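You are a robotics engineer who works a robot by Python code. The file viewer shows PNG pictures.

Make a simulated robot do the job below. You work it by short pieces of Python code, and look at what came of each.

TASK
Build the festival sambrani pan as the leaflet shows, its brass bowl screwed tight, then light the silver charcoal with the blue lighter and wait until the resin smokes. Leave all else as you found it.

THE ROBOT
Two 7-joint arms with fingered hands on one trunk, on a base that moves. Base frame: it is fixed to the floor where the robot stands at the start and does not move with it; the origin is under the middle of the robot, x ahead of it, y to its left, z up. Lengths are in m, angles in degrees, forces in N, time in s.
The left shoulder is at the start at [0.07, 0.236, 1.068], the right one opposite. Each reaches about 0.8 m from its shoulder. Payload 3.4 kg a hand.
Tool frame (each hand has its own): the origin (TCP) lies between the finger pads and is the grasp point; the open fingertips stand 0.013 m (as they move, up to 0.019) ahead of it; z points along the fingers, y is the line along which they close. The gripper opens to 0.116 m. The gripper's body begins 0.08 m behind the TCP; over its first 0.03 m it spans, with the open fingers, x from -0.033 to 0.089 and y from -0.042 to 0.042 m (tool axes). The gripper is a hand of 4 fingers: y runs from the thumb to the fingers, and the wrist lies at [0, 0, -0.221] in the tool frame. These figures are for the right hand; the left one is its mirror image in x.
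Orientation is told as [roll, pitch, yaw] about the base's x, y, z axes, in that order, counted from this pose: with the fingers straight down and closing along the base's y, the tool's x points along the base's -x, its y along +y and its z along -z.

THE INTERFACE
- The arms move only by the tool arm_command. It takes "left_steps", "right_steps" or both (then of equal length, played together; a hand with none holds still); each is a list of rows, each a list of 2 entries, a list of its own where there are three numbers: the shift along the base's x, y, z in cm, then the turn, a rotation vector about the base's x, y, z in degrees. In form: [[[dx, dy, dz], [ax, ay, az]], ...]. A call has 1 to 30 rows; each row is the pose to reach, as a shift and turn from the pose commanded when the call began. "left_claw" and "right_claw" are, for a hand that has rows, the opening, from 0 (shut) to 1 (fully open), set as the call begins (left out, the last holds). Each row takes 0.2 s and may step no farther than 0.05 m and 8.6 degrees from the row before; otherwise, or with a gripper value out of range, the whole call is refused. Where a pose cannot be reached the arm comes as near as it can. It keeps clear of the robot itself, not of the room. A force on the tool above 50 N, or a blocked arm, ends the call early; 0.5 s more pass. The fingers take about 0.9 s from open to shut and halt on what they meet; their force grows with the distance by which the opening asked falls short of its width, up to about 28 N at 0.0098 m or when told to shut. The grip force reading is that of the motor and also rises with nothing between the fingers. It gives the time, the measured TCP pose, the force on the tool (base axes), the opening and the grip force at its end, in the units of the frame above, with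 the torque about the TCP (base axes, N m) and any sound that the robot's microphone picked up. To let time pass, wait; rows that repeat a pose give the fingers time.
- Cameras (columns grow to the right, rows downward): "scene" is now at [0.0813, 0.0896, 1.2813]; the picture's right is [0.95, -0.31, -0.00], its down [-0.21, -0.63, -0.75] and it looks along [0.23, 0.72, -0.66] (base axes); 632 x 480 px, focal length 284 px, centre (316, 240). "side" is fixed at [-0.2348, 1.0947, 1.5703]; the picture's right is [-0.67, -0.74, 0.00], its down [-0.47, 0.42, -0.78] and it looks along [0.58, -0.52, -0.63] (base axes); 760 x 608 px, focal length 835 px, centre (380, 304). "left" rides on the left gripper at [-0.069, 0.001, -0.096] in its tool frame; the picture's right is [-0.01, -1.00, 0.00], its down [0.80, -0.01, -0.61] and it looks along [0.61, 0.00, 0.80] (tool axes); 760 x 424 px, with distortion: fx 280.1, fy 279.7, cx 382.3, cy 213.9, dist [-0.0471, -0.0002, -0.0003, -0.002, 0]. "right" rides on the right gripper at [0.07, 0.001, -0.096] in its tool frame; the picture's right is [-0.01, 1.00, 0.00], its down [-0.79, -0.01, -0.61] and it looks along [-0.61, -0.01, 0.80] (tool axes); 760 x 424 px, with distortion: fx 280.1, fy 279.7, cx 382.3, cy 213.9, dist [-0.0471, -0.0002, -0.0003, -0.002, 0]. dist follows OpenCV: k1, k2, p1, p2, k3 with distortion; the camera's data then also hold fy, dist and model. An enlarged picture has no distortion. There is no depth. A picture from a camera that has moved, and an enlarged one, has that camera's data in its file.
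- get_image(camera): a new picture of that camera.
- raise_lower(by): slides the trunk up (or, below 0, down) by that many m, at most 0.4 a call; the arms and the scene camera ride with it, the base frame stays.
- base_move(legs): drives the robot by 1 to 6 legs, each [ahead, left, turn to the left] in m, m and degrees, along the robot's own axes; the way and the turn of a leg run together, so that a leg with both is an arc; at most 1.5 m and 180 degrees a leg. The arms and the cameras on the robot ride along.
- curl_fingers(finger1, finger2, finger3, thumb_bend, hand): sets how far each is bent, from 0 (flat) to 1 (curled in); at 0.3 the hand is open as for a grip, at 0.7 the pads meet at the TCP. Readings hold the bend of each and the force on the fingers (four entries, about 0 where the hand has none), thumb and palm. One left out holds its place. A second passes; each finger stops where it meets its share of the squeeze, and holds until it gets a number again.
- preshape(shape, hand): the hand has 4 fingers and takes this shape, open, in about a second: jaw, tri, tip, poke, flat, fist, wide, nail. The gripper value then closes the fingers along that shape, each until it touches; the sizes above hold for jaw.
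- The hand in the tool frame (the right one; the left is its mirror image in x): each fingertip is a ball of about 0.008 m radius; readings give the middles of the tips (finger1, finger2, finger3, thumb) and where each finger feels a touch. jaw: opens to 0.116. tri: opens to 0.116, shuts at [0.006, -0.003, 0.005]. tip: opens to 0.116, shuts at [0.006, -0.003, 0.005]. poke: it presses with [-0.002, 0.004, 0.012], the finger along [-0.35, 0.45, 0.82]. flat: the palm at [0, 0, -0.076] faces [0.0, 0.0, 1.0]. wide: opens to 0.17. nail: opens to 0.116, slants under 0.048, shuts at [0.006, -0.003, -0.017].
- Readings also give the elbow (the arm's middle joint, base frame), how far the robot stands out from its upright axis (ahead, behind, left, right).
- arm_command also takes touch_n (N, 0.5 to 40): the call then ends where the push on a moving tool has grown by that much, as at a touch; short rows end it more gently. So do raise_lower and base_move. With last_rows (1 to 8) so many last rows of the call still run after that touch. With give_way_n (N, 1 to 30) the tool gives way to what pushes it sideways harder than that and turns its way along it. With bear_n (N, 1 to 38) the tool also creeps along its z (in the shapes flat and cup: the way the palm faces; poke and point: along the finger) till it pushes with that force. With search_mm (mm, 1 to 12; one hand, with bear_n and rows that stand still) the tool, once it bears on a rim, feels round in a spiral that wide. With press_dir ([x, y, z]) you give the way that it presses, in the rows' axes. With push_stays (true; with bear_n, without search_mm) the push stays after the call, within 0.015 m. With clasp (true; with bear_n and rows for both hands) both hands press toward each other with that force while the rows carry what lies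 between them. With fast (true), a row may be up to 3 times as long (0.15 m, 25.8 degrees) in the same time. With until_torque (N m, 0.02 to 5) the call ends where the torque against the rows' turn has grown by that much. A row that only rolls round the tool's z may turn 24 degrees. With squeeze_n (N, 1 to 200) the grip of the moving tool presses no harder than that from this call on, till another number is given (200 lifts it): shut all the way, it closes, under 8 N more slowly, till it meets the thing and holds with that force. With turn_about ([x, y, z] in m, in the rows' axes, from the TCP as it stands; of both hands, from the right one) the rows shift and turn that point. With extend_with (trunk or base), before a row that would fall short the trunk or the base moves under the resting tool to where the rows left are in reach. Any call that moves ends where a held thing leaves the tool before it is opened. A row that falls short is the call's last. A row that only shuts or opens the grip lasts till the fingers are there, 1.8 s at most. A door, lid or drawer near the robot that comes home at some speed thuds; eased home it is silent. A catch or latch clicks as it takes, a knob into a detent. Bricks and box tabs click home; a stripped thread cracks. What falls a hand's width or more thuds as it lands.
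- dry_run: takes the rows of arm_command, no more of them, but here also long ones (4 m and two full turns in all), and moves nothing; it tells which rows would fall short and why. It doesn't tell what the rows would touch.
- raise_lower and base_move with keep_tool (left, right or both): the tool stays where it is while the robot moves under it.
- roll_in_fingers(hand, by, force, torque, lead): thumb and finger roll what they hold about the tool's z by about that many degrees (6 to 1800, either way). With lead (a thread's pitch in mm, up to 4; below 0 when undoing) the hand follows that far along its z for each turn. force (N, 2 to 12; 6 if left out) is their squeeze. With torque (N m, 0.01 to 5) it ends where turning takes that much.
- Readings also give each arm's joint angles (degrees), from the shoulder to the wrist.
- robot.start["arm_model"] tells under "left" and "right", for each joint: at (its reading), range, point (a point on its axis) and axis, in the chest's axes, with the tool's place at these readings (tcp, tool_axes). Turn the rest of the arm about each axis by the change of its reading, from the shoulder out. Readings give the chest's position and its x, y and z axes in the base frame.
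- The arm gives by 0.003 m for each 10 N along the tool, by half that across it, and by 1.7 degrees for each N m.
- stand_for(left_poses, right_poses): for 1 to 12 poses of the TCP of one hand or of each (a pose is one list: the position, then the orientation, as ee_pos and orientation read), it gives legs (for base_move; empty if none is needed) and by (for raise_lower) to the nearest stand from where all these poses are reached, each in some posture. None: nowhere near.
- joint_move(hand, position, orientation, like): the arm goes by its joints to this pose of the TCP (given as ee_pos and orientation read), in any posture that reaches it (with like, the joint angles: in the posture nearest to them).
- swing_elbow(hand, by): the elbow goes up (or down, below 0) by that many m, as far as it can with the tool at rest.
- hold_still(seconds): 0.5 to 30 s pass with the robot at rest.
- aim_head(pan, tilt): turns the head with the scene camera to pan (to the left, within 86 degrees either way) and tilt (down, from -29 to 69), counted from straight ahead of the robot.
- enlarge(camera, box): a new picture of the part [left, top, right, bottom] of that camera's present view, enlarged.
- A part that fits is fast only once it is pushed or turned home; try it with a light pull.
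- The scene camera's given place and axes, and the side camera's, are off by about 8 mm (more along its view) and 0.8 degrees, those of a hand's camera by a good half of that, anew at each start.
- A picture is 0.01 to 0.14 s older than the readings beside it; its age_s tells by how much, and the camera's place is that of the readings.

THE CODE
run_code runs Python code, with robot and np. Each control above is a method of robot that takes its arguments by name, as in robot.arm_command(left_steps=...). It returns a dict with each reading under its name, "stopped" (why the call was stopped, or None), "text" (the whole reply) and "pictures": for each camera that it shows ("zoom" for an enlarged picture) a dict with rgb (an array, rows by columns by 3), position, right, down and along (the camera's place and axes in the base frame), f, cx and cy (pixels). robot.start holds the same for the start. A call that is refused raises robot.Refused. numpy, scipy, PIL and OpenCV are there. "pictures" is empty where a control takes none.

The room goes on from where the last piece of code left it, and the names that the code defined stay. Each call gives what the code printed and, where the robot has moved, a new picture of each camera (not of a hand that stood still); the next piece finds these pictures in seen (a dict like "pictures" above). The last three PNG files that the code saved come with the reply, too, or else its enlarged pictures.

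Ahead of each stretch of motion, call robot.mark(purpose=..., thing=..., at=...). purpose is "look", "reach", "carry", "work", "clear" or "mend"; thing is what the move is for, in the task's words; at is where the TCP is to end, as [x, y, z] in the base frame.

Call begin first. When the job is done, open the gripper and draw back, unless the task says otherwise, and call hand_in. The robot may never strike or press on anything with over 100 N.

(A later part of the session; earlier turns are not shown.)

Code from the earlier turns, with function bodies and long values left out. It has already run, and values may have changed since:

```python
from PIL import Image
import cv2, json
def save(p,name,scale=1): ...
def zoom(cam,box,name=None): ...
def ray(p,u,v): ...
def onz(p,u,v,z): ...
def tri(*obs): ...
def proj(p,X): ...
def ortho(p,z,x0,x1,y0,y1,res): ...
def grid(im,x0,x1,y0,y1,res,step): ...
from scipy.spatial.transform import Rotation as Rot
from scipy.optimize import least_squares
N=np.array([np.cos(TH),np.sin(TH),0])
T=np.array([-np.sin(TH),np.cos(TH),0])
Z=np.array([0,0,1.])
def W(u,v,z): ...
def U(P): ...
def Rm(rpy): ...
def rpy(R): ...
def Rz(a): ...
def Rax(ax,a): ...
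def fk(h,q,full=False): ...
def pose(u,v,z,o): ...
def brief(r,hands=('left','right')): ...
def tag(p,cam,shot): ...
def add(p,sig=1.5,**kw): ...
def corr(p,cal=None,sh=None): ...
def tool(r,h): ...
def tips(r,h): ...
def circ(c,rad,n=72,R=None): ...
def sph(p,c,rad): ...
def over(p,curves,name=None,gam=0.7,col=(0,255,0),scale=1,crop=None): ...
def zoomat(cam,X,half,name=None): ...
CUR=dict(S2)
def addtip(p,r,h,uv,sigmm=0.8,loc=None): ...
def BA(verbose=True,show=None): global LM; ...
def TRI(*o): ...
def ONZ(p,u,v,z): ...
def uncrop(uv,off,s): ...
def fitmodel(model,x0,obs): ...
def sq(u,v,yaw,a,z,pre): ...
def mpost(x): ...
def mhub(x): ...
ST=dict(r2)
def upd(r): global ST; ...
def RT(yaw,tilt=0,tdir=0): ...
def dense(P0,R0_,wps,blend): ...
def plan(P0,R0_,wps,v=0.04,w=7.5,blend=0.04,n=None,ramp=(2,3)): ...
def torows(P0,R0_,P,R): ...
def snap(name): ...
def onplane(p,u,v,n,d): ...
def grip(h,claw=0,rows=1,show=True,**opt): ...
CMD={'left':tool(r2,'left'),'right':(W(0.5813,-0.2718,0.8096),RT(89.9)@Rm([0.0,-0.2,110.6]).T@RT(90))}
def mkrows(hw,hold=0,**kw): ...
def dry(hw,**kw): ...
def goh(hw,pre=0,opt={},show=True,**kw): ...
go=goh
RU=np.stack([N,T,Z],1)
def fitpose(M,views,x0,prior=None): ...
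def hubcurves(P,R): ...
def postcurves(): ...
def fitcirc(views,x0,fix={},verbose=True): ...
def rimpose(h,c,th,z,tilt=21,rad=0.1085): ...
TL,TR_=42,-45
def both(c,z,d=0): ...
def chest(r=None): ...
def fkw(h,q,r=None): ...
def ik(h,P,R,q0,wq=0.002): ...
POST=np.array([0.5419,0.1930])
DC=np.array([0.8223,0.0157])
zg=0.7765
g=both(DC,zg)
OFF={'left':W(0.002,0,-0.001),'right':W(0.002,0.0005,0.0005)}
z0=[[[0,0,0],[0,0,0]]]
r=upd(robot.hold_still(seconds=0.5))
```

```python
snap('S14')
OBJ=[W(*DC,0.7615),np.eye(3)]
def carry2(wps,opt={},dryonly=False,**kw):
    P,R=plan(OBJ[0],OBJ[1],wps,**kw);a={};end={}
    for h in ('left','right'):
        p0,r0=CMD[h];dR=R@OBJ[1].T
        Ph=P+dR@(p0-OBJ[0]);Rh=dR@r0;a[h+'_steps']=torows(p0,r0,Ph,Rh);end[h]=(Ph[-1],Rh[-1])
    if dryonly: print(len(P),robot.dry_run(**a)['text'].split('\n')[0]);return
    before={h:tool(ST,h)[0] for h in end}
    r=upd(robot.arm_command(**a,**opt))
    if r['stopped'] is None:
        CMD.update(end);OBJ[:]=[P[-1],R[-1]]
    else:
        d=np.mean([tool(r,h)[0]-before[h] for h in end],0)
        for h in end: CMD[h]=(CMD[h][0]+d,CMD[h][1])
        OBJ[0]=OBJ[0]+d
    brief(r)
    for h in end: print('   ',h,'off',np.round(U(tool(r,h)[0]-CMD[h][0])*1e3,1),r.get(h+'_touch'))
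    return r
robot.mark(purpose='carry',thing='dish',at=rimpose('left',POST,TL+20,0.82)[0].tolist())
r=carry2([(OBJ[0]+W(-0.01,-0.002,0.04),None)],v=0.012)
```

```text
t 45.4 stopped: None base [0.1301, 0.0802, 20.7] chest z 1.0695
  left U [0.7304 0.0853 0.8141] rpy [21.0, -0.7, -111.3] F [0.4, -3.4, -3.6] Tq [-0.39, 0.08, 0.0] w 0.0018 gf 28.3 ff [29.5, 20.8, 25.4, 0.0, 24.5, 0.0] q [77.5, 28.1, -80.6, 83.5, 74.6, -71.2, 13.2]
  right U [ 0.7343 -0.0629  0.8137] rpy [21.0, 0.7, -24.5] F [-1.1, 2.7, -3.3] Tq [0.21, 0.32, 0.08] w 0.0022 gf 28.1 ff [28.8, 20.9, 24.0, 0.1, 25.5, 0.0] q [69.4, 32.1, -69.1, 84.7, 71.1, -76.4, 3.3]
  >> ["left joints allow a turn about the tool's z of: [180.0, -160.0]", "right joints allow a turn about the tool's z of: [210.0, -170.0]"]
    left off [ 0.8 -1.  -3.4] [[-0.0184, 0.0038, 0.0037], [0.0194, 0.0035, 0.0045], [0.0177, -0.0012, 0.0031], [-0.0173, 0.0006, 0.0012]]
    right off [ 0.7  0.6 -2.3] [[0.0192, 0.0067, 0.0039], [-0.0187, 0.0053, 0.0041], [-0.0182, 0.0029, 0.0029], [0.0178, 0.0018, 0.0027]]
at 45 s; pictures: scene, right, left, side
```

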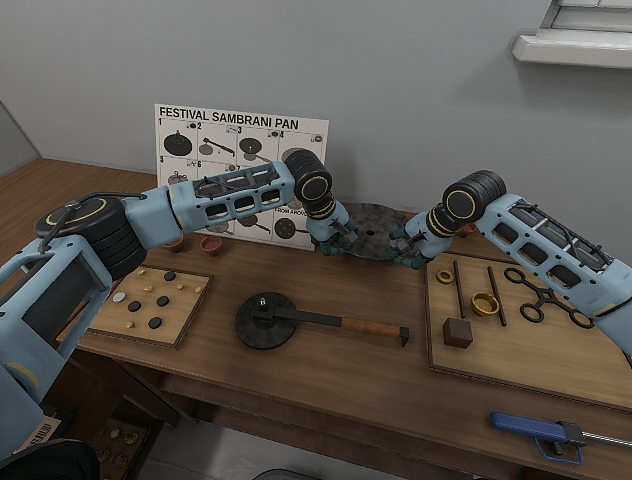

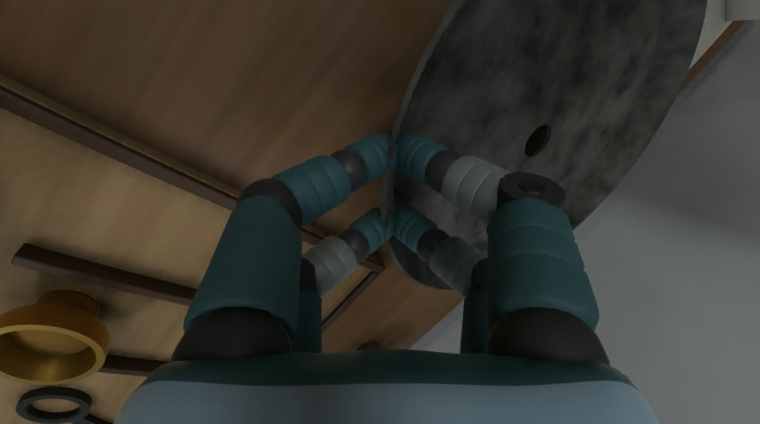

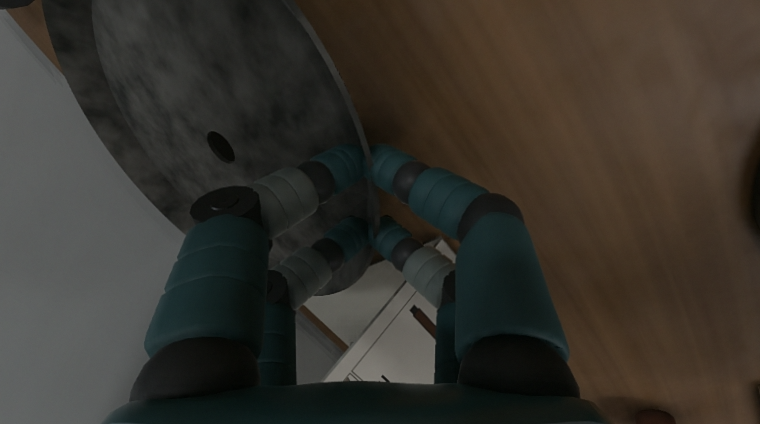

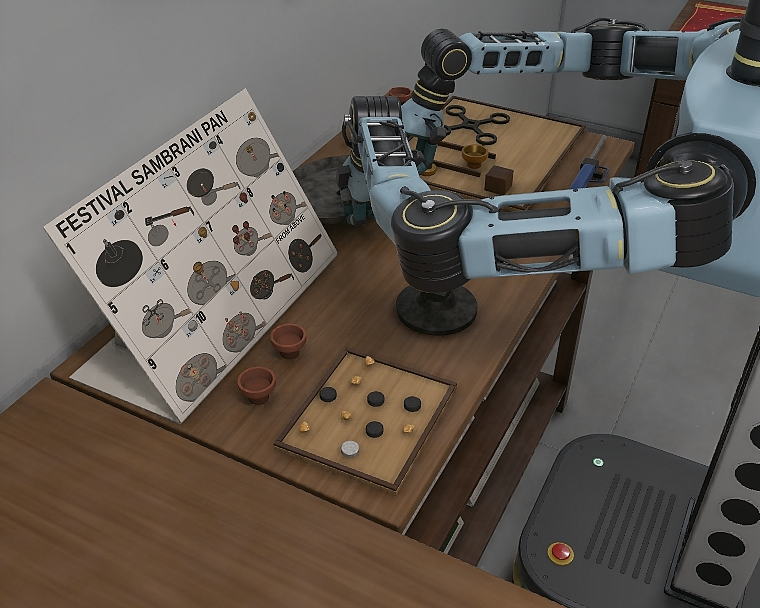

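```python
snap('S15')
def edgepts(p,curve,k=8,step=1,thr=1.0,mask=None,sig=1.0):
    """snap a projected 3D curve to the strongest nearby edge; gives pixel points"""
    im=cv2.GaussianBlur(np.sqrt(p['rgb'].astype(np.float32)/255)*255,(0,0),sig);uv=proj(corr(p),curve);t=np.gradient(uv,axis=0);t/=np.linalg.norm(t,axis=1)[:,None]+1e-9
    n=np.stack([-t[:,1],t[:,0]],1);s=np.arange(-k,k+.01,.5);out=[];H,Wd=im.shape[:2]
    for a,b in zip(uv[::step],n[::step]):
        if not(k<a[0]<Wd-k and k<a[1]<H-k): continue
        if mask is not None and not mask(a): continue
        X=(a+s[:,None]*b).astype(np.float32);v=cv2.remap(im,X[:,0:1],X[:,1:2],cv2.INTER_LINEAR)[:,0]
        gm=np.linalg.norm(np.gradient(v,axis=0),axis=1)*2;j=gm.argmax()
        if gm[j]>thr and 0<j<len(s)-1: out.append(X[j])
    return np.array(out)
def curvedist(q,curve,pts):
    c=proj(q,curve);a=c[:-1];b=c[1:]-a;pts=np.array(pts,float)
    t=np.clip(((pts[:,None]-a)*b).sum(2)/((b*b).sum(1)+1e-12),0,1);D=pts[:,None]-(a+t[...,None]*b);dd=np.linalg.norm(D,axis=2);j=dd.argmin(1);i=np.arange(len(pts))
    return dd[i,j]*np.sign(D[i,j,0]*b[j,1]-D[i,j,1]*b[j,0])
def axpose(x): return W(*x[:3]),RU@Rot.from_rotvec([x[3],x[4],0]).as_matrix()
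def ringc(x,rz,n=180):
    P,R=axpose(x);return circ(P+R[:,2]*rz[1],rz[0],n,R)
def fitaxi(obs,x0,prior=[.05,.05,.05,.5,.5],verbose=True):
    """obs: (picture,(radius,height),pixel points,sigma); radius 0 = a point on the axis"""
    qs=[corr(o[0]) for o in obs]
    def f(x):
        res=[(x-np.array(x0))/prior]
        for q,(p,rz,pts,sg) in zip(qs,obs):
            if rz[0]==0:
                P,R=axpose(x);res.append((proj(q,P+R[:,2]*rz[1])[0]-np.array(pts[0]))/sg)
            elif len(pts): res.append(curvedist(q,ringc(x,rz),pts)/sg)
        return np.concatenate(res)
    s=least_squares(f,x0,x_scale=[.001]*3+[.01]*2,loss='soft_l1');sd=np.sqrt(np.diag(np.linalg.pinv(s.jac.T@s.jac)))
    if verbose: print('axis pose',s.x[:3],'tilt about u,v',np.round(np.degrees(s.x[3:]),2),'sd',np.round(sd[:3]*1e3,2),np.round(np.degrees(sd[3:]),2),'rms',round(np.sqrt(np.mean(s.fun**2)),2))
    return s.x
RIM=(0.1121,0.0162);HOLE=(0.0105,0)
print(TRI((CUR['right'],538,140),(CUR['left'],220,147)))
xd=fitaxi([(CUR['right'],(0,0),[(538,140)],1),(CUR['left'],(0,0),[(220,147)],1),(CUR['right'],RIM,[(703,20),(680,100),(620,190),(445,291),(450,3)],1.5),(CUR['left'],RIM,[(45,20),(75,108),(130,188),(325,296),(295,3)],1.5)],[0.81,0.014,0.79,0,0.1])
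cvd=[ringc(xd,RIM),ringc(xd,HOLE)]
H1=zoomat('scene',axpose(xd)[0],0.11)
over(CUR['right'],cvd,'z1.png');over(CUR['left'],cvd,'z2.png');over(H1,cvd,'z3.png')
P,R=axpose(xd);print('lowest bottom edge',min(U(a)[2] for a in circ(P-0.003*R[:,2],0.0995,R=R)))
```

```text
(array([0.8046, 0.0141, 0.7947]), [0.6, 0.6])
axis pose [0.8105 0.0138 0.7919] tilt about u,v [-0.32  3.51] sd [1.17 0.6  0.76] [0.37 0.56] rms 1.49
lowest bottom edge 0.7828053547271506
at 45 s; pictures: z1.png, z2.png, z3.png
```

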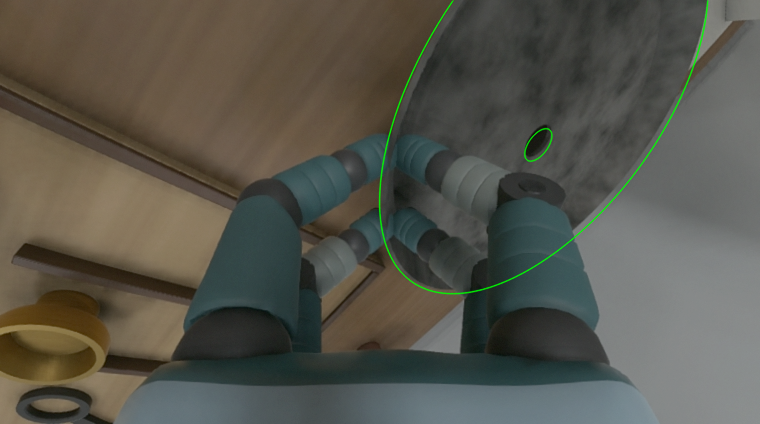

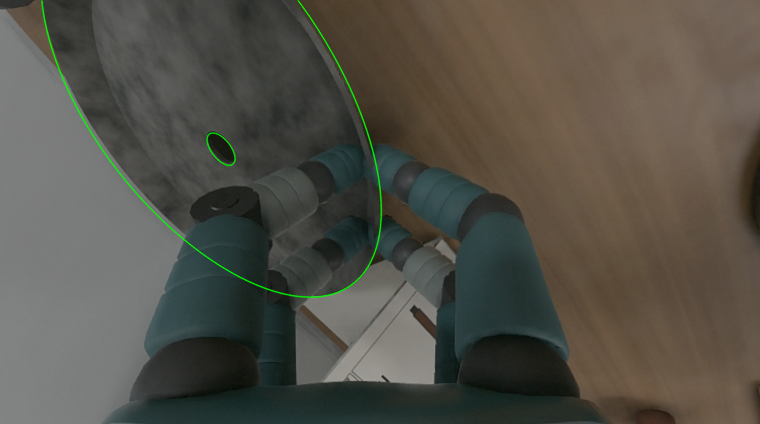

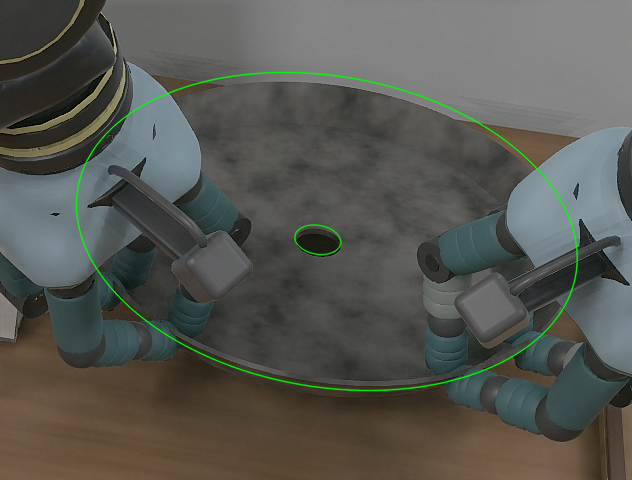

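```python
xd=fitaxi([(CUR['right'],(0,0),[(538,140)],1),(CUR['left'],(0,0),[(220,147)],1),(CUR['right'],RIM,[(703,20),(680,100),(620,190),(445,291),(450,3)],1.5),(CUR['left'],RIM,[(45,20),(75,108),(130,188),(325,296),(295,3)],1.5),(H1,(0,0),[(318,243)],1.5),(H1,RIM,[(310,82),(460,119),(360,387)],1.5)],[0.806,0.014,0.793,0,0.13])
cvd=[ringc(xd,RIM),ringc(xd,HOLE)]
over(CUR['right'],cvd,'z1.png');over(CUR['left'],cvd,'z2.png');over(H1,cvd,'z3.png')
P,R=axpose(xd);print('lowest bottom edge',min(U(a)[2] for a in circ(P-0.003*R[:,2],0.0995,R=R)))
for h in ('left','right'):
    Pt,Rt=tool(ST,h)
    for a in ST[h+'_touch']:
        l=R.T@(Pt+Rt@np.array(a)-P);print(h,round(np.hypot(*l[:2]),4),round(l[2],4))
```

```text
axis pose [0.8076 0.0136 0.7932] tilt about u,v [-0.17  5.15] sd [0.85 0.41 0.64] [0.42 0.35] rms 1.51
lowest bottom edge 0.7812946776343973
left 0.1029 0.0114
left 0.1034 0.0124
left 0.1079 0.0117
left 0.1066 0.0124
right 0.1009 0.0119
right 0.1025 0.013
right 0.105 0.0131
right 0.1056 0.011
at 45 s; pictures: z1.png, z2.png, z3.png
```

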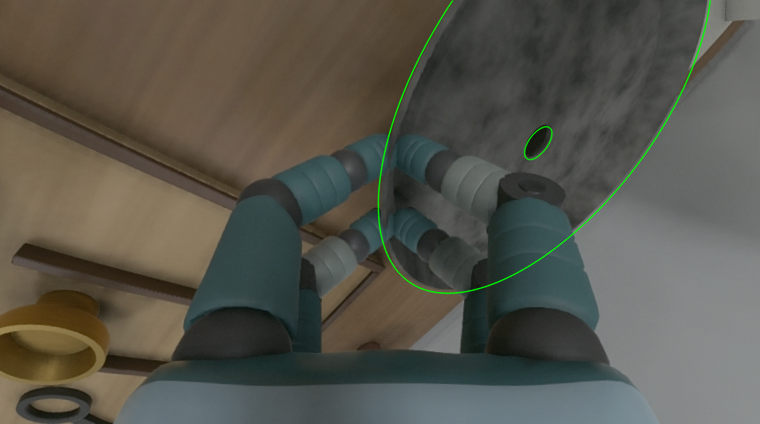

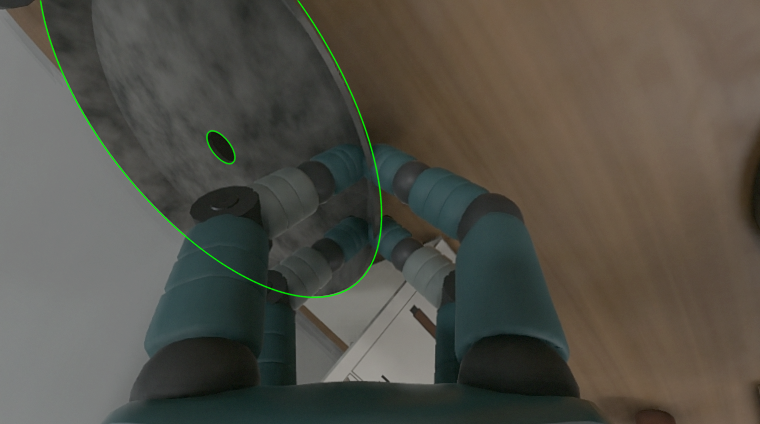

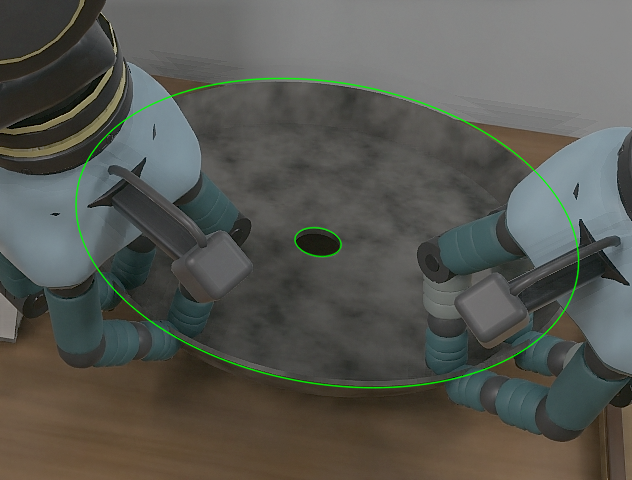

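```python
OBJ=[axpose(xd)[0],np.eye(3)]
lev=Rax(T,-5.5)
wps=[(W(0.76,0.012,0.84),Rax(T,-3)),(W(0.64,0.05,0.868),Rz(8)@lev),(W(0.5419,0.193,0.868),Rz(20)@lev),(W(0.5419,0.193,0.853),Rz(20)@lev)]
carry2(wps,dryonly=True,v=0.028,blend=0.06,ramp=(4,4))
carry2(wps+[(W(0.5419,0.193,0.805),None)],dryonly=True,v=0.028,blend=0.06,ramp=(4,4))
```

```text
17 left hand would fall short: row 11, 12, 13, 14, 15, 16, 17 (row 11: joint 4 at its end (1 is at the shoulder); short by 0.027 m and 2.0 degrees; the last pose is in reach with the trunk moved by -0.2 m; with extend_with the robot looks for a place from which the rows are in reach)
19 left hand would fall short: row 11, 12, 13, 14, 15, 16, 17, 18, 19 (row 11: joint 4 at its end (1 is at the shoulder); short by 0.023 m and 2.0 degrees; the last pose is in reach with the trunk moved by 0.15 m; with extend_with the robot looks for a place from which the rows are in reach)
at 45 s; pictures: scene, side
```

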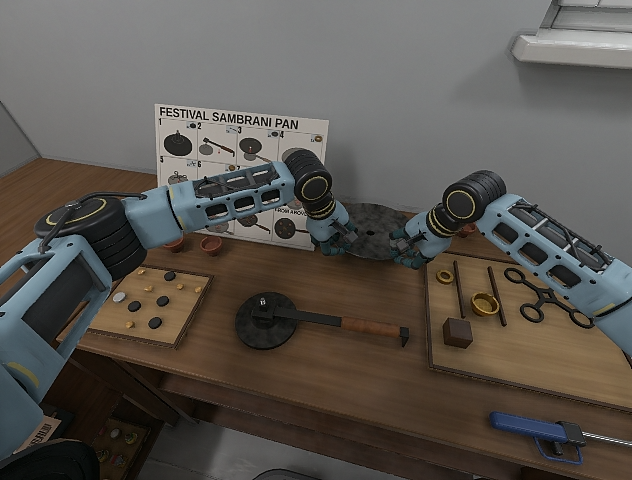

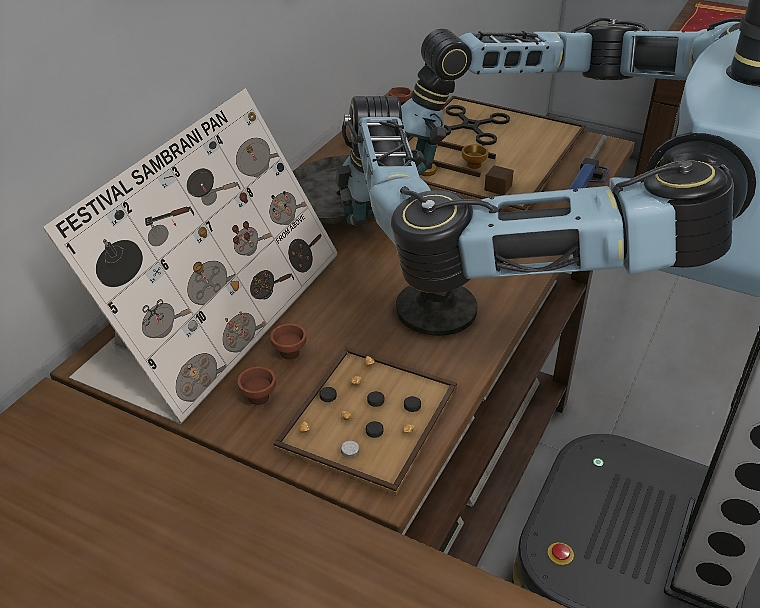

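```python
for a in (-22,-30):
    wps=[(W(0.76,0.012,0.84),Rz(-0.1*a*-1)@Rax(T,-3)),(W(0.64,0.05,0.868),Rz(0.5*a)@lev),(W(0.5419,0.193,0.868),Rz(a)@lev),(W(0.5419,0.193,0.853),Rz(a)@lev)]
    carry2(wps+[(W(0.5419,0.193,0.805),None)],dryonly=True,v=0.028,blend=0.06,ramp=(4,4))
    for h in ('left','right'):
        dR=wps[-1][1];Ph=wps[-1][0]+dR@(CMD[h][0]-OBJ[0]);Rh=dR@CMD[h][1];print(h,U(Ph),'wrist',U(Ph-0.221*Rh[:,2]),np.round(ik(h,Ph,Rh,ST[h+'_joint angles'])[0]))
```

```text
19 every row is in reach
left [0.4951 0.2903 0.8697] wrist [0.4423 0.3688 1.0694] [ 83. 103. -83. 142.  99. -64. -28.]
right [0.4427 0.1499 0.8686] wrist [0.3517 0.1263 1.0686] [  67.   -9.  -81.  115.   47. -115.   85.]
19 every row is in reach
left [0.5091 0.2959 0.8697] wrist [0.4677 0.381  1.0694] [ 82.  99. -83. 136. 103. -66. -39.]
right [0.4376 0.1641 0.8686] wrist [0.3442 0.1534 1.0686] [  71.  -14.  -83.  109.   51. -115.   96.]
at 45 s; pictures: scene, side
```

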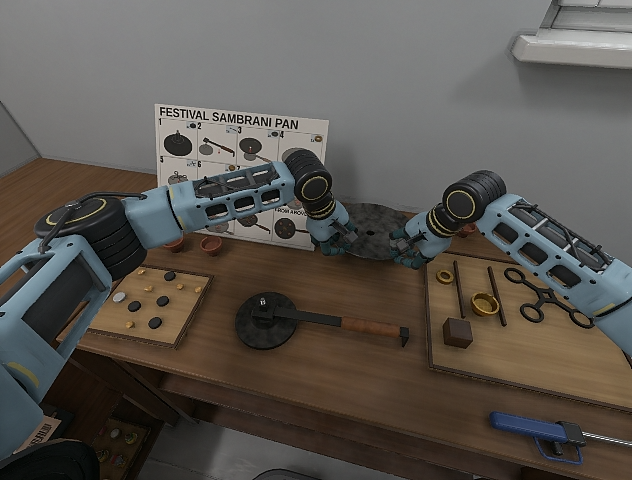

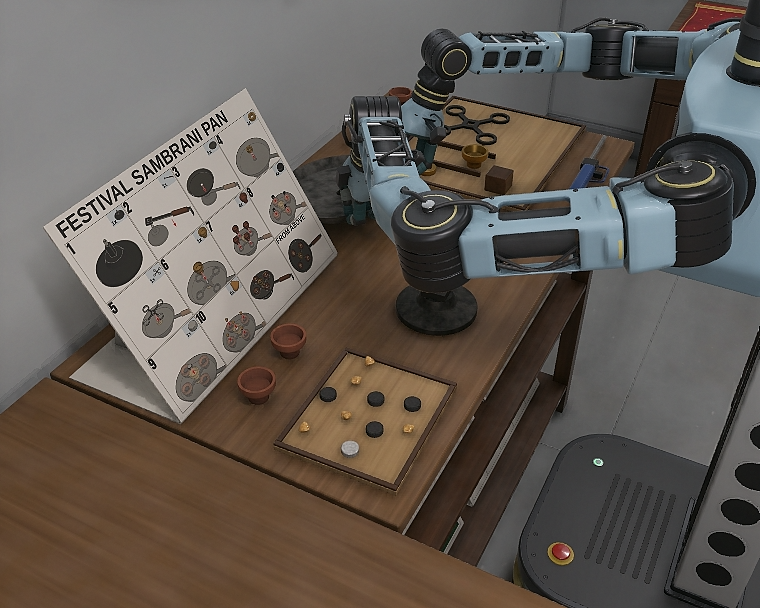

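```python
def trunk(by,**kw):
    z0=ST['chest position'][2];b={h:tool(ST,h)[0] for h in CMD}
    r=upd(robot.raise_lower(by=by,**kw));brief(r)
    for h in CMD:
        if kw.get('keep_tool') not in (h,'both'): CMD[h]=(CMD[h][0]+by*Z,CMD[h][1])
        print(h,'off',np.round(U(tool(r,h)[0]-CMD[h][0])*1e3,1))
    return r
r=trunk(0.065);OBJ[0]=OBJ[0]+0.065*Z
a=-25
wps=[(W(0.66,0.035,0.868),Rz(0.4*a)@lev),(W(0.5419,0.193,0.866),Rz(a)@lev),(W(0.5419,0.193,0.855),Rz(a)@lev)]
carry2(wps+[(W(0.5419,0.193,0.805),None)],dryonly=True,v=0.025,blend=0.06,ramp=(4,4))
```

```text
t 46.8 stopped: None base [0.1301, 0.0803, 20.7] chest z 1.1352
  left U [0.731  0.085  0.8792] rpy [21.0, -0.8, -111.3] F [2.6, -3.4, -2.7] Tq [-0.36, 0.11, 0.02] w 0.0018 gf 28.3 ff [29.6, 21.1, 26.0, 0.1, 24.0, 0.0] q [77.8, 28.1, -81.3, 83.5, 74.9, -70.7, 13.3]
  right U [ 0.7344 -0.0648  0.8785] rpy [21.0, 0.6, -24.6] F [-2.1, 3.0, -3.6] Tq [0.22, 0.31, 0.08] w 0.0022 gf 27.8 ff [28.9, 21.0, 24.2, 0.1, 25.6, 0.0] q [69.9, 32.3, -70.0, 84.6, 71.5, -75.8, 3.4]
left off [ 1.3 -1.3 -3.3]
right off [ 0.8 -1.2 -2.5]
20 every row is in reach
at 47 s; pictures: scene, right, left, side
```

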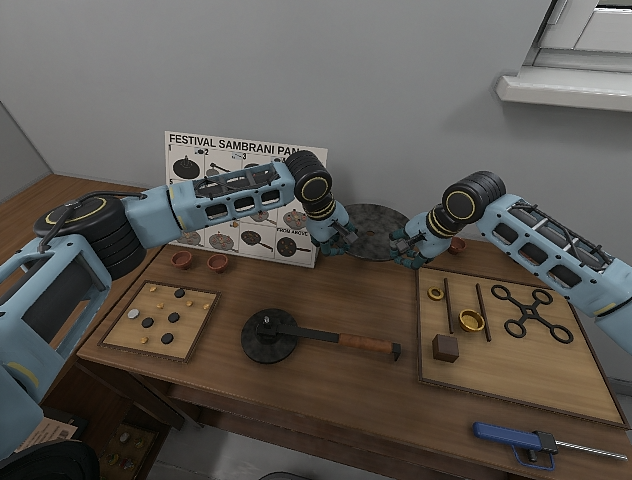

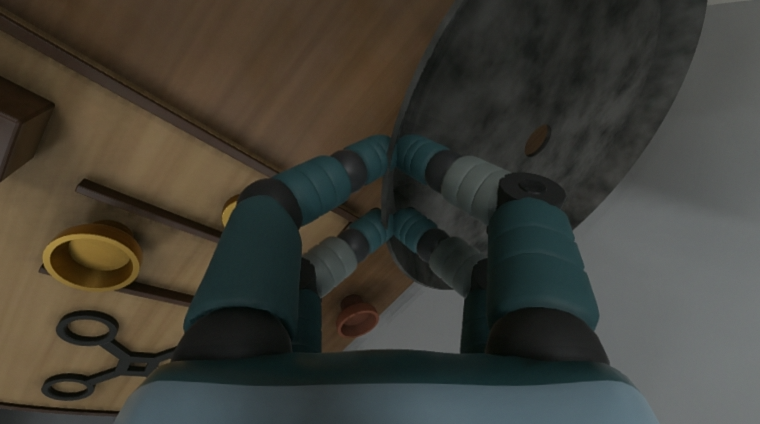

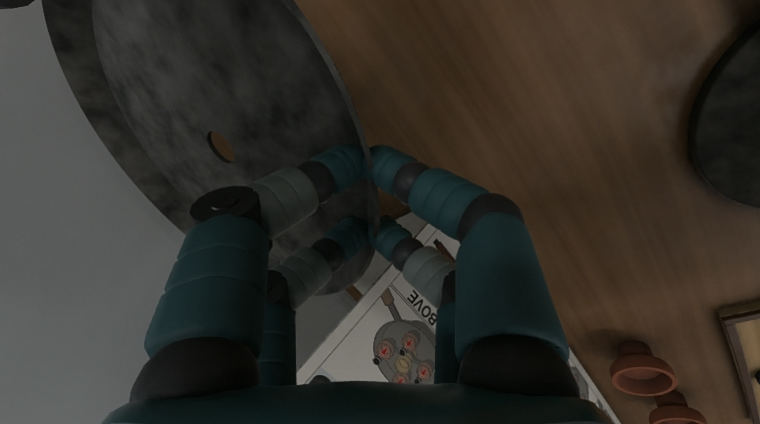

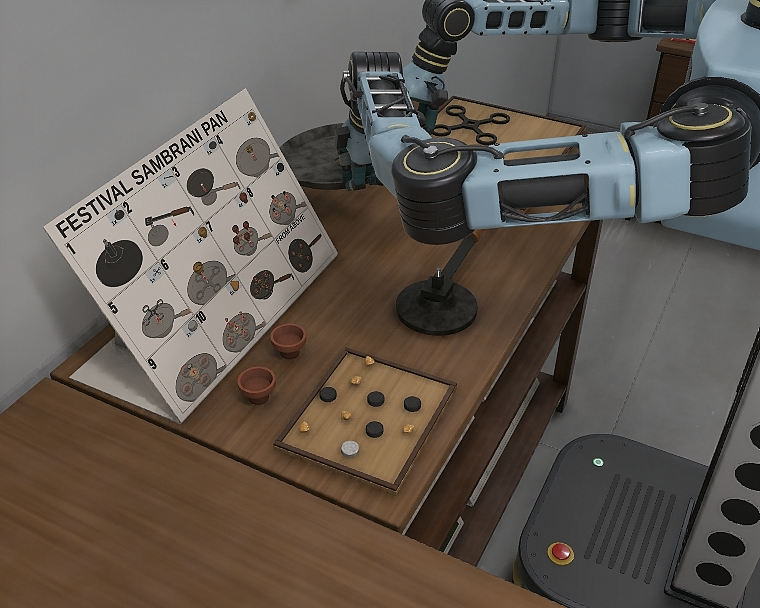

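```python
snap('S16')
J1=tag(zoom('scene',[465,400,632,480]),'scene','S16scene')
J2=tag(zoom('scene',[480,275,585,355]),'scene','S16scene')
J3=tag(zoom('scene',[415,275,495,340]),'scene','S16scene')
J4=tag(zoom('right',[25,200,190,424]),'right','S16right')
r=carry2(wps,v=0.025,blend=0.06,ramp=(4,4))
over(J1,[],'z1.png')
```

```text
t 50.8 stopped: None base [0.1301, 0.0802, 20.7] chest z 1.1339
  left U [0.4995 0.2937 0.8695] rpy [25.2, 2.5, -136.2] F [1.1, -3.2, -3.0] Tq [-0.33, 0.21, 0.12] w 0.0013 gf 27.9 ff [29.1, 20.9, 28.2, 0.1, 20.8, 0.0] q [68.2, 98.8, -83.8, 137.5, 91.7, -53.9, -32.1]
  right U [0.4409 0.156  0.871 ] rpy [24.8, -3.0, -49.6] F [-0.6, 2.7, -3.5] Tq [0.29, 0.2, 0.01] w 0.0018 gf 27.5 ff [27.8, 21.4, 25.5, 0.0, 24.3, 0.0] q [73.7, -7.1, -94.3, 112.9, 49.8, -100.8, 96.3]
  >> ["left joints allow a turn about the tool's z of: [140.0, -200.0]", "right joints allow a turn about the tool's z of: [90.0, -280.0]"]
    left off [-0.7  1.1 -2.2] [[-0.0194, 0.0044, 0.0042], [0.0192, 0.0027, 0.0031], [0.0184, -0.0017, 0.0031], [-0.018, 0.0008, 0.002]]
    right off [0.3 0.8 0.4] [[0.0202, 0.0062, 0.0028], [-0.019, 0.0049, 0.004], [-0.0183, 0.0013, 0.0021], [0.0186, 0.0017, 0.0019]]
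at 51 s; pictures: scene, right, left, side, z1.png
```

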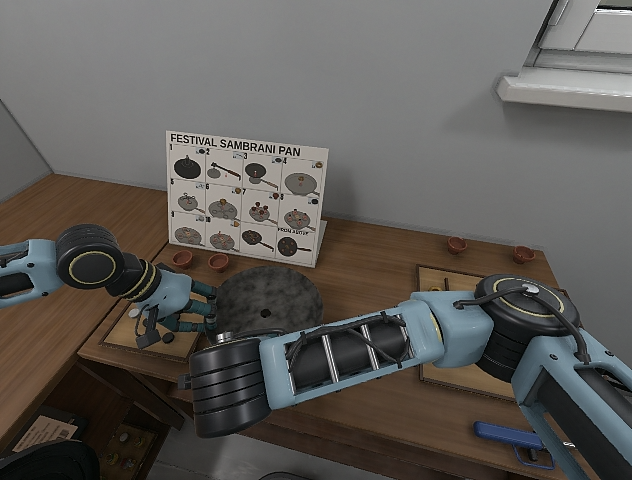

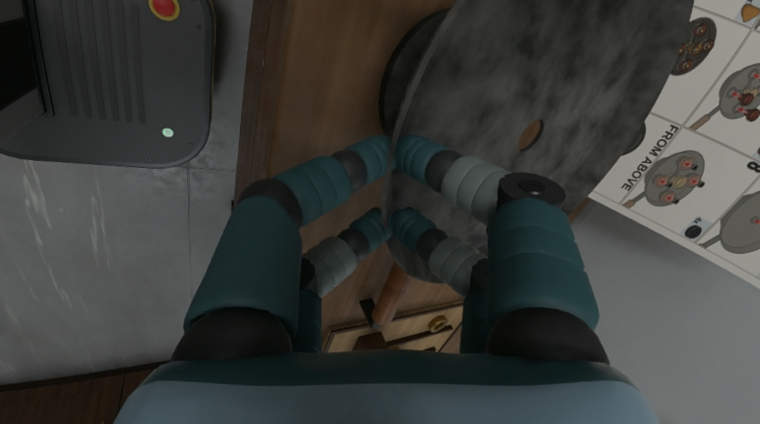

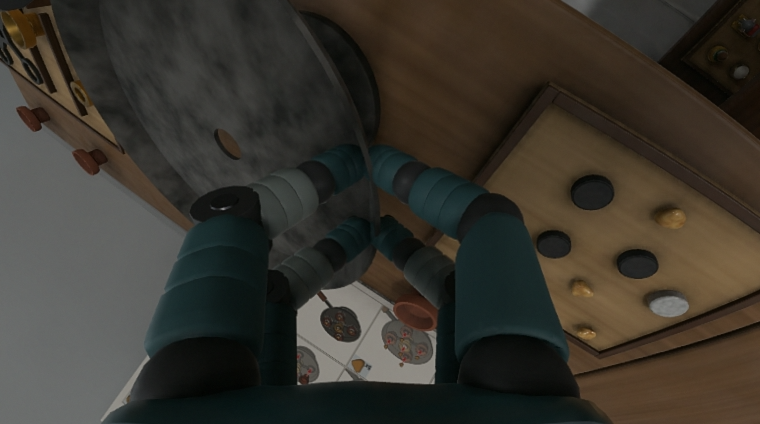

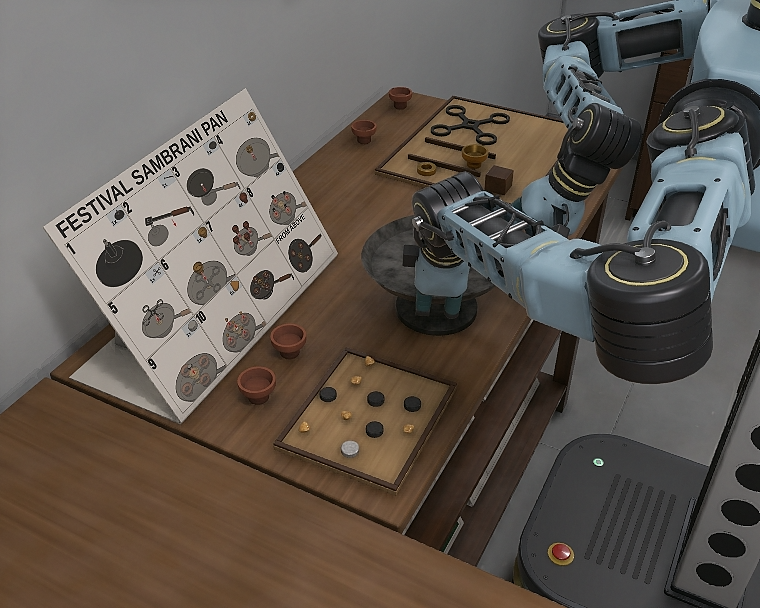

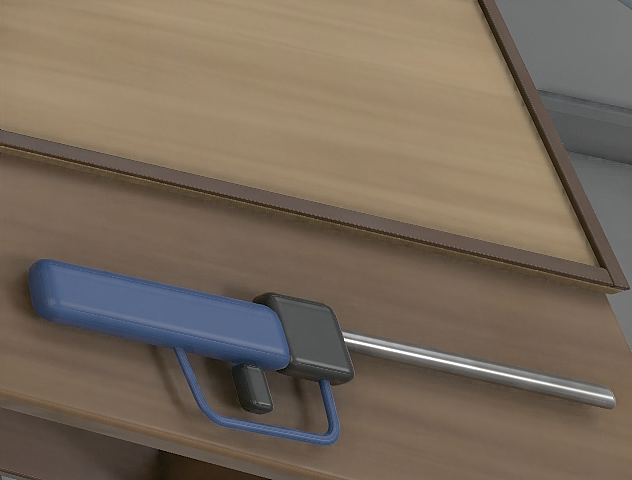

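```python
snap('S17')
H1=zoomat('scene',W(*POST,0.85),0.115)
H2=tag(zoom('right',[490,105,575,165]),'right','S17right');H3=tag(zoom('left',[185,115,270,175]),'left','S17left')
H4=zoomat('side',W(*POST,0.85),0.11)
Image.fromarray(np.vstack([over(H2,[],gam=0.5),over(H3,[],gam=0.5)])).save('z1.png')
over(H1,[],'z2.png',gam=0.5);over(H4,[],'z3.png',gam=0.5)
```

```text
at 51 s; pictures: z1.png, z2.png, z3.png
```

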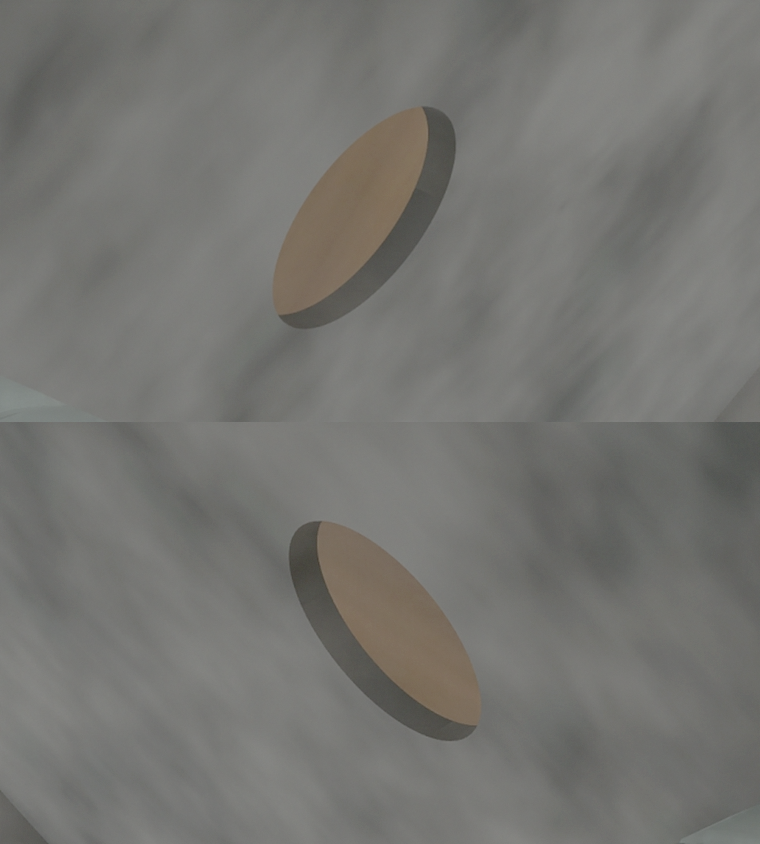

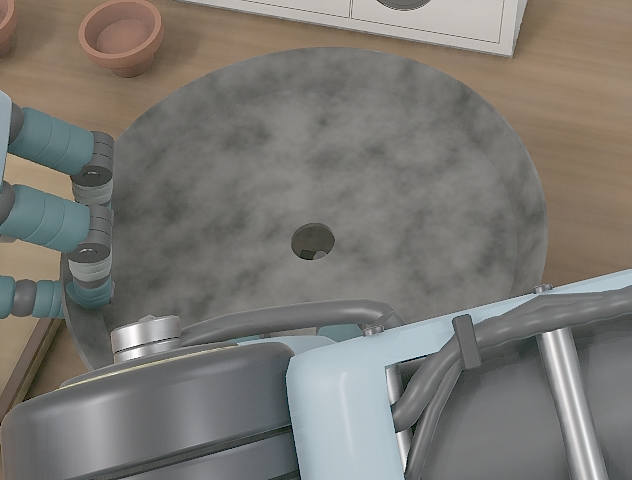

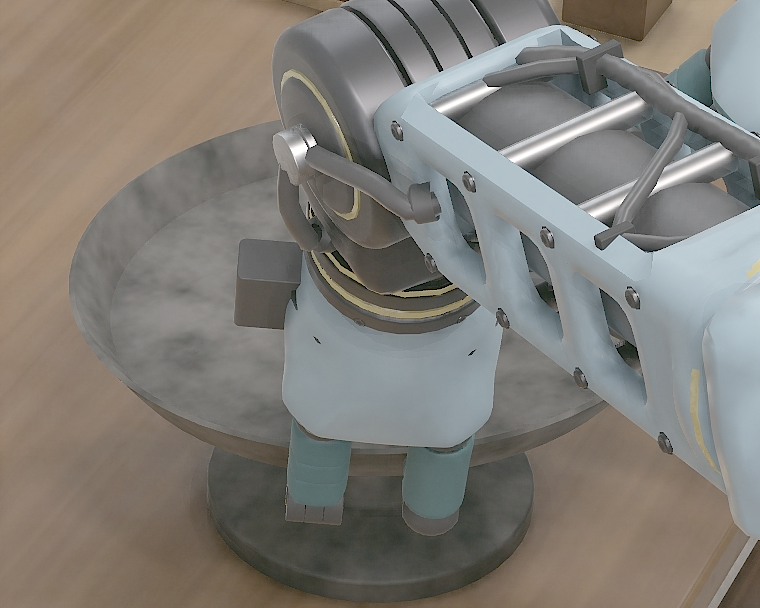

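```python
def fitdish(hv,rv,x0):
    obs=[(p,HOLE,pts,sg) for p,pts,sg in hv]+[(p,RIM,pts,sg) for p,pts,sg in rv]
    return fitaxi(obs,x0)
RIM=(0.111,0.0165);HOLE=(0.0104,0)
hv=[(H2,[(273,282),(423,106),(456,148),(304,329)],5),(H3,[(289,138),(321,99),(482,282),(449,319)],5),(H1,[(291,242),(335,241),(313,222),(313,260)],1)]
rv=[(H1,[(335,47),(548,225)],1.5),(H4,[(69,285),(276,120),(200,422)],2),(CUR['right'],[(693,10),(650,120)],1.5),(CUR['left'],[(57,10),(110,135)],1.5)]
xd=fitdish(hv,rv,[0.54,0.193,0.85,0,0.03])
cvd=[ringc(xd,RIM),ringc(xd,HOLE)]
Image.fromarray(np.vstack([over(H2,cvd,gam=0.5),over(H3,cvd,gam=0.5)])).save('z1.png')
over(H1,cvd+postcurves(),'z2.png',gam=0.5);over(H4,cvd,'z3.png',gam=0.5)
print(TRI((H2,364.5,217.5),(H3,385.5,209),(H1,313,241)),TRI((H2,364.5,217.5),(H3,385.5,209)))
```

```text
axis pose [0.5414 0.1952 0.851 ] tilt about u,v [0.7  2.83] sd [0.43 0.3  0.42] [0.45 0.82] rms 1.07
(array([0.541 , 0.1953, 0.8512]), [0.9, 0.3, 0.6]) (array([0.5395, 0.1963, 0.8524]), [0.1, 0.1])
at 51 s; pictures: z1.png, z2.png, z3.png
```

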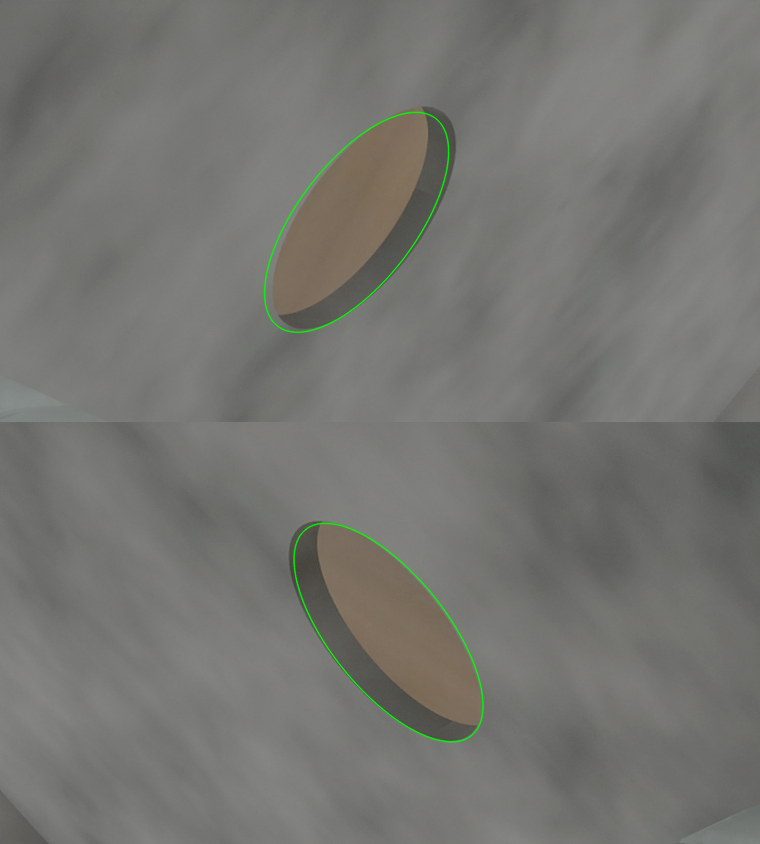

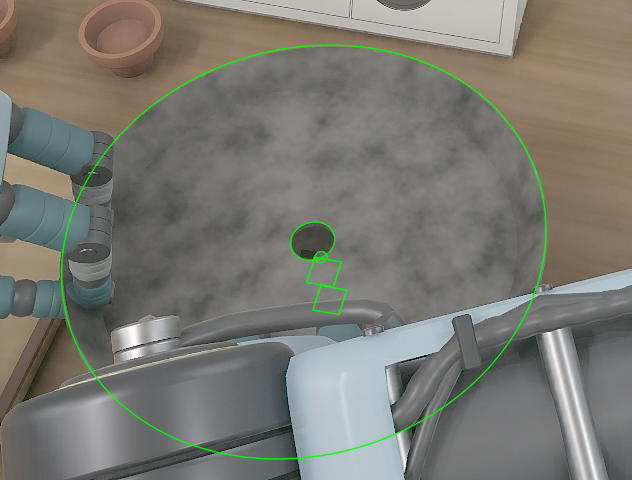

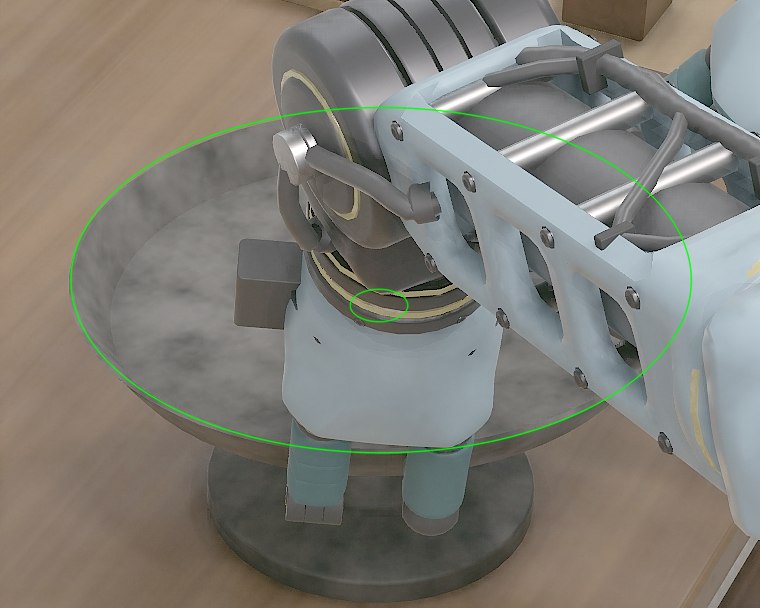

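```python
OBJ=[W(0.5410,0.1955,0.851),np.eye(3)]
lev=Rot.from_rotvec(-(0.7*N+2.83*T),degrees=True).as_matrix()
r=carry2([(W(*POST,0.843),lev),(W(*POST,0.829),lev)],v=0.007,w=1.5,blend=0.004)
```

```text
t 52.5 stopped: None base [0.1301, 0.0803, 20.7] chest z 1.1339
  left U [0.5008 0.2909 0.8436] rpy [27.1, 5.1, -136.2] F [1.0, -2.7, -3.2] Tq [-0.35, 0.25, 0.16] w 0.0018 gf 28.0 ff [28.3, 20.7, 29.1, 0.0, 19.8, 0.1] q [64.7, 98.9, -87.4, 137.6, 85.5, -45.9, -32.3]
  right U [0.4409 0.1544 0.8448] rpy [27.1, -4.9, -49.7] F [-0.5, 2.7, -3.5] Tq [0.35, 0.22, 0.02] w 0.0019 gf 28.3 ff [27.1, 21.3, 26.6, 0.1, 22.3, 0.0] q [72.5, -8.0, -99.7, 111.8, 45.1, -99.6, 98.2]
  >> ["left joints allow a turn about the tool's z of: [140.0, -200.0]", "right joints allow a turn about the tool's z of: [100.0, -240.0]"]
    left off [ 0.6  0.5 -2.9] [[-0.0193, 0.004, 0.0035], [0.0188, 0.002, 0.0035], [0.0186, -0.0017, 0.0036], [-0.0177, 0.0014, 0.002]]
    right off [0.3 1.5 0.7] [[0.0199, 0.0054, 0.0029], [-0.0191, 0.0048, 0.0042], [-0.0186, 0.001, 0.0026], [0.0182, 0.0025, 0.0013]]
at 53 s; pictures: scene, right, left, side
```

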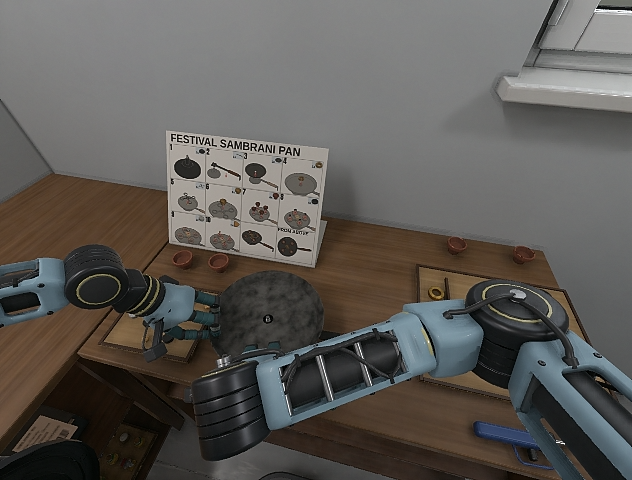

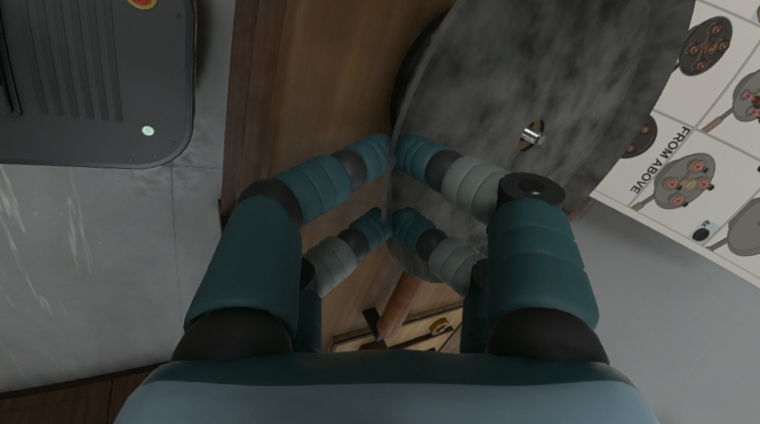

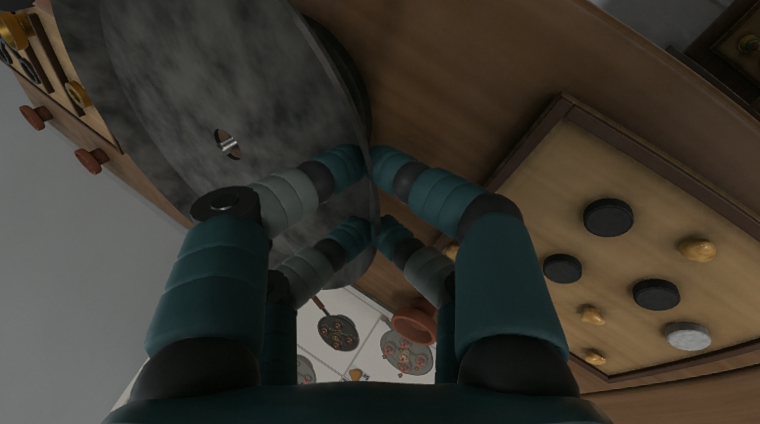

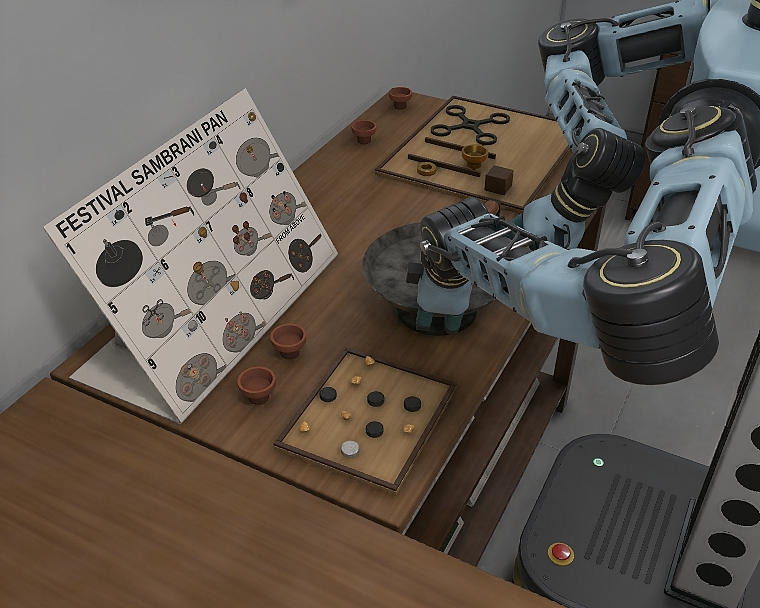

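```python
snap('S18')
H1=zoomat('scene',W(*POST,0.829),0.025)
H2=zoomat('right',W(*POST,0.829),0.02);H3=zoomat('left',W(*POST,0.829),0.02)
cvd=[circ(W(*POST,0.829),0.0104),circ(W(*POST,0.8355),0.003)]
Image.fromarray(np.vstack([over(H2,cvd,gam=0.5),over(H3,cvd,gam=0.5)])).save('z1.png')
over(H1,cvd,'z2.png',gam=0.5)
```

```text
at 53 s; pictures: z1.png, z2.png
```

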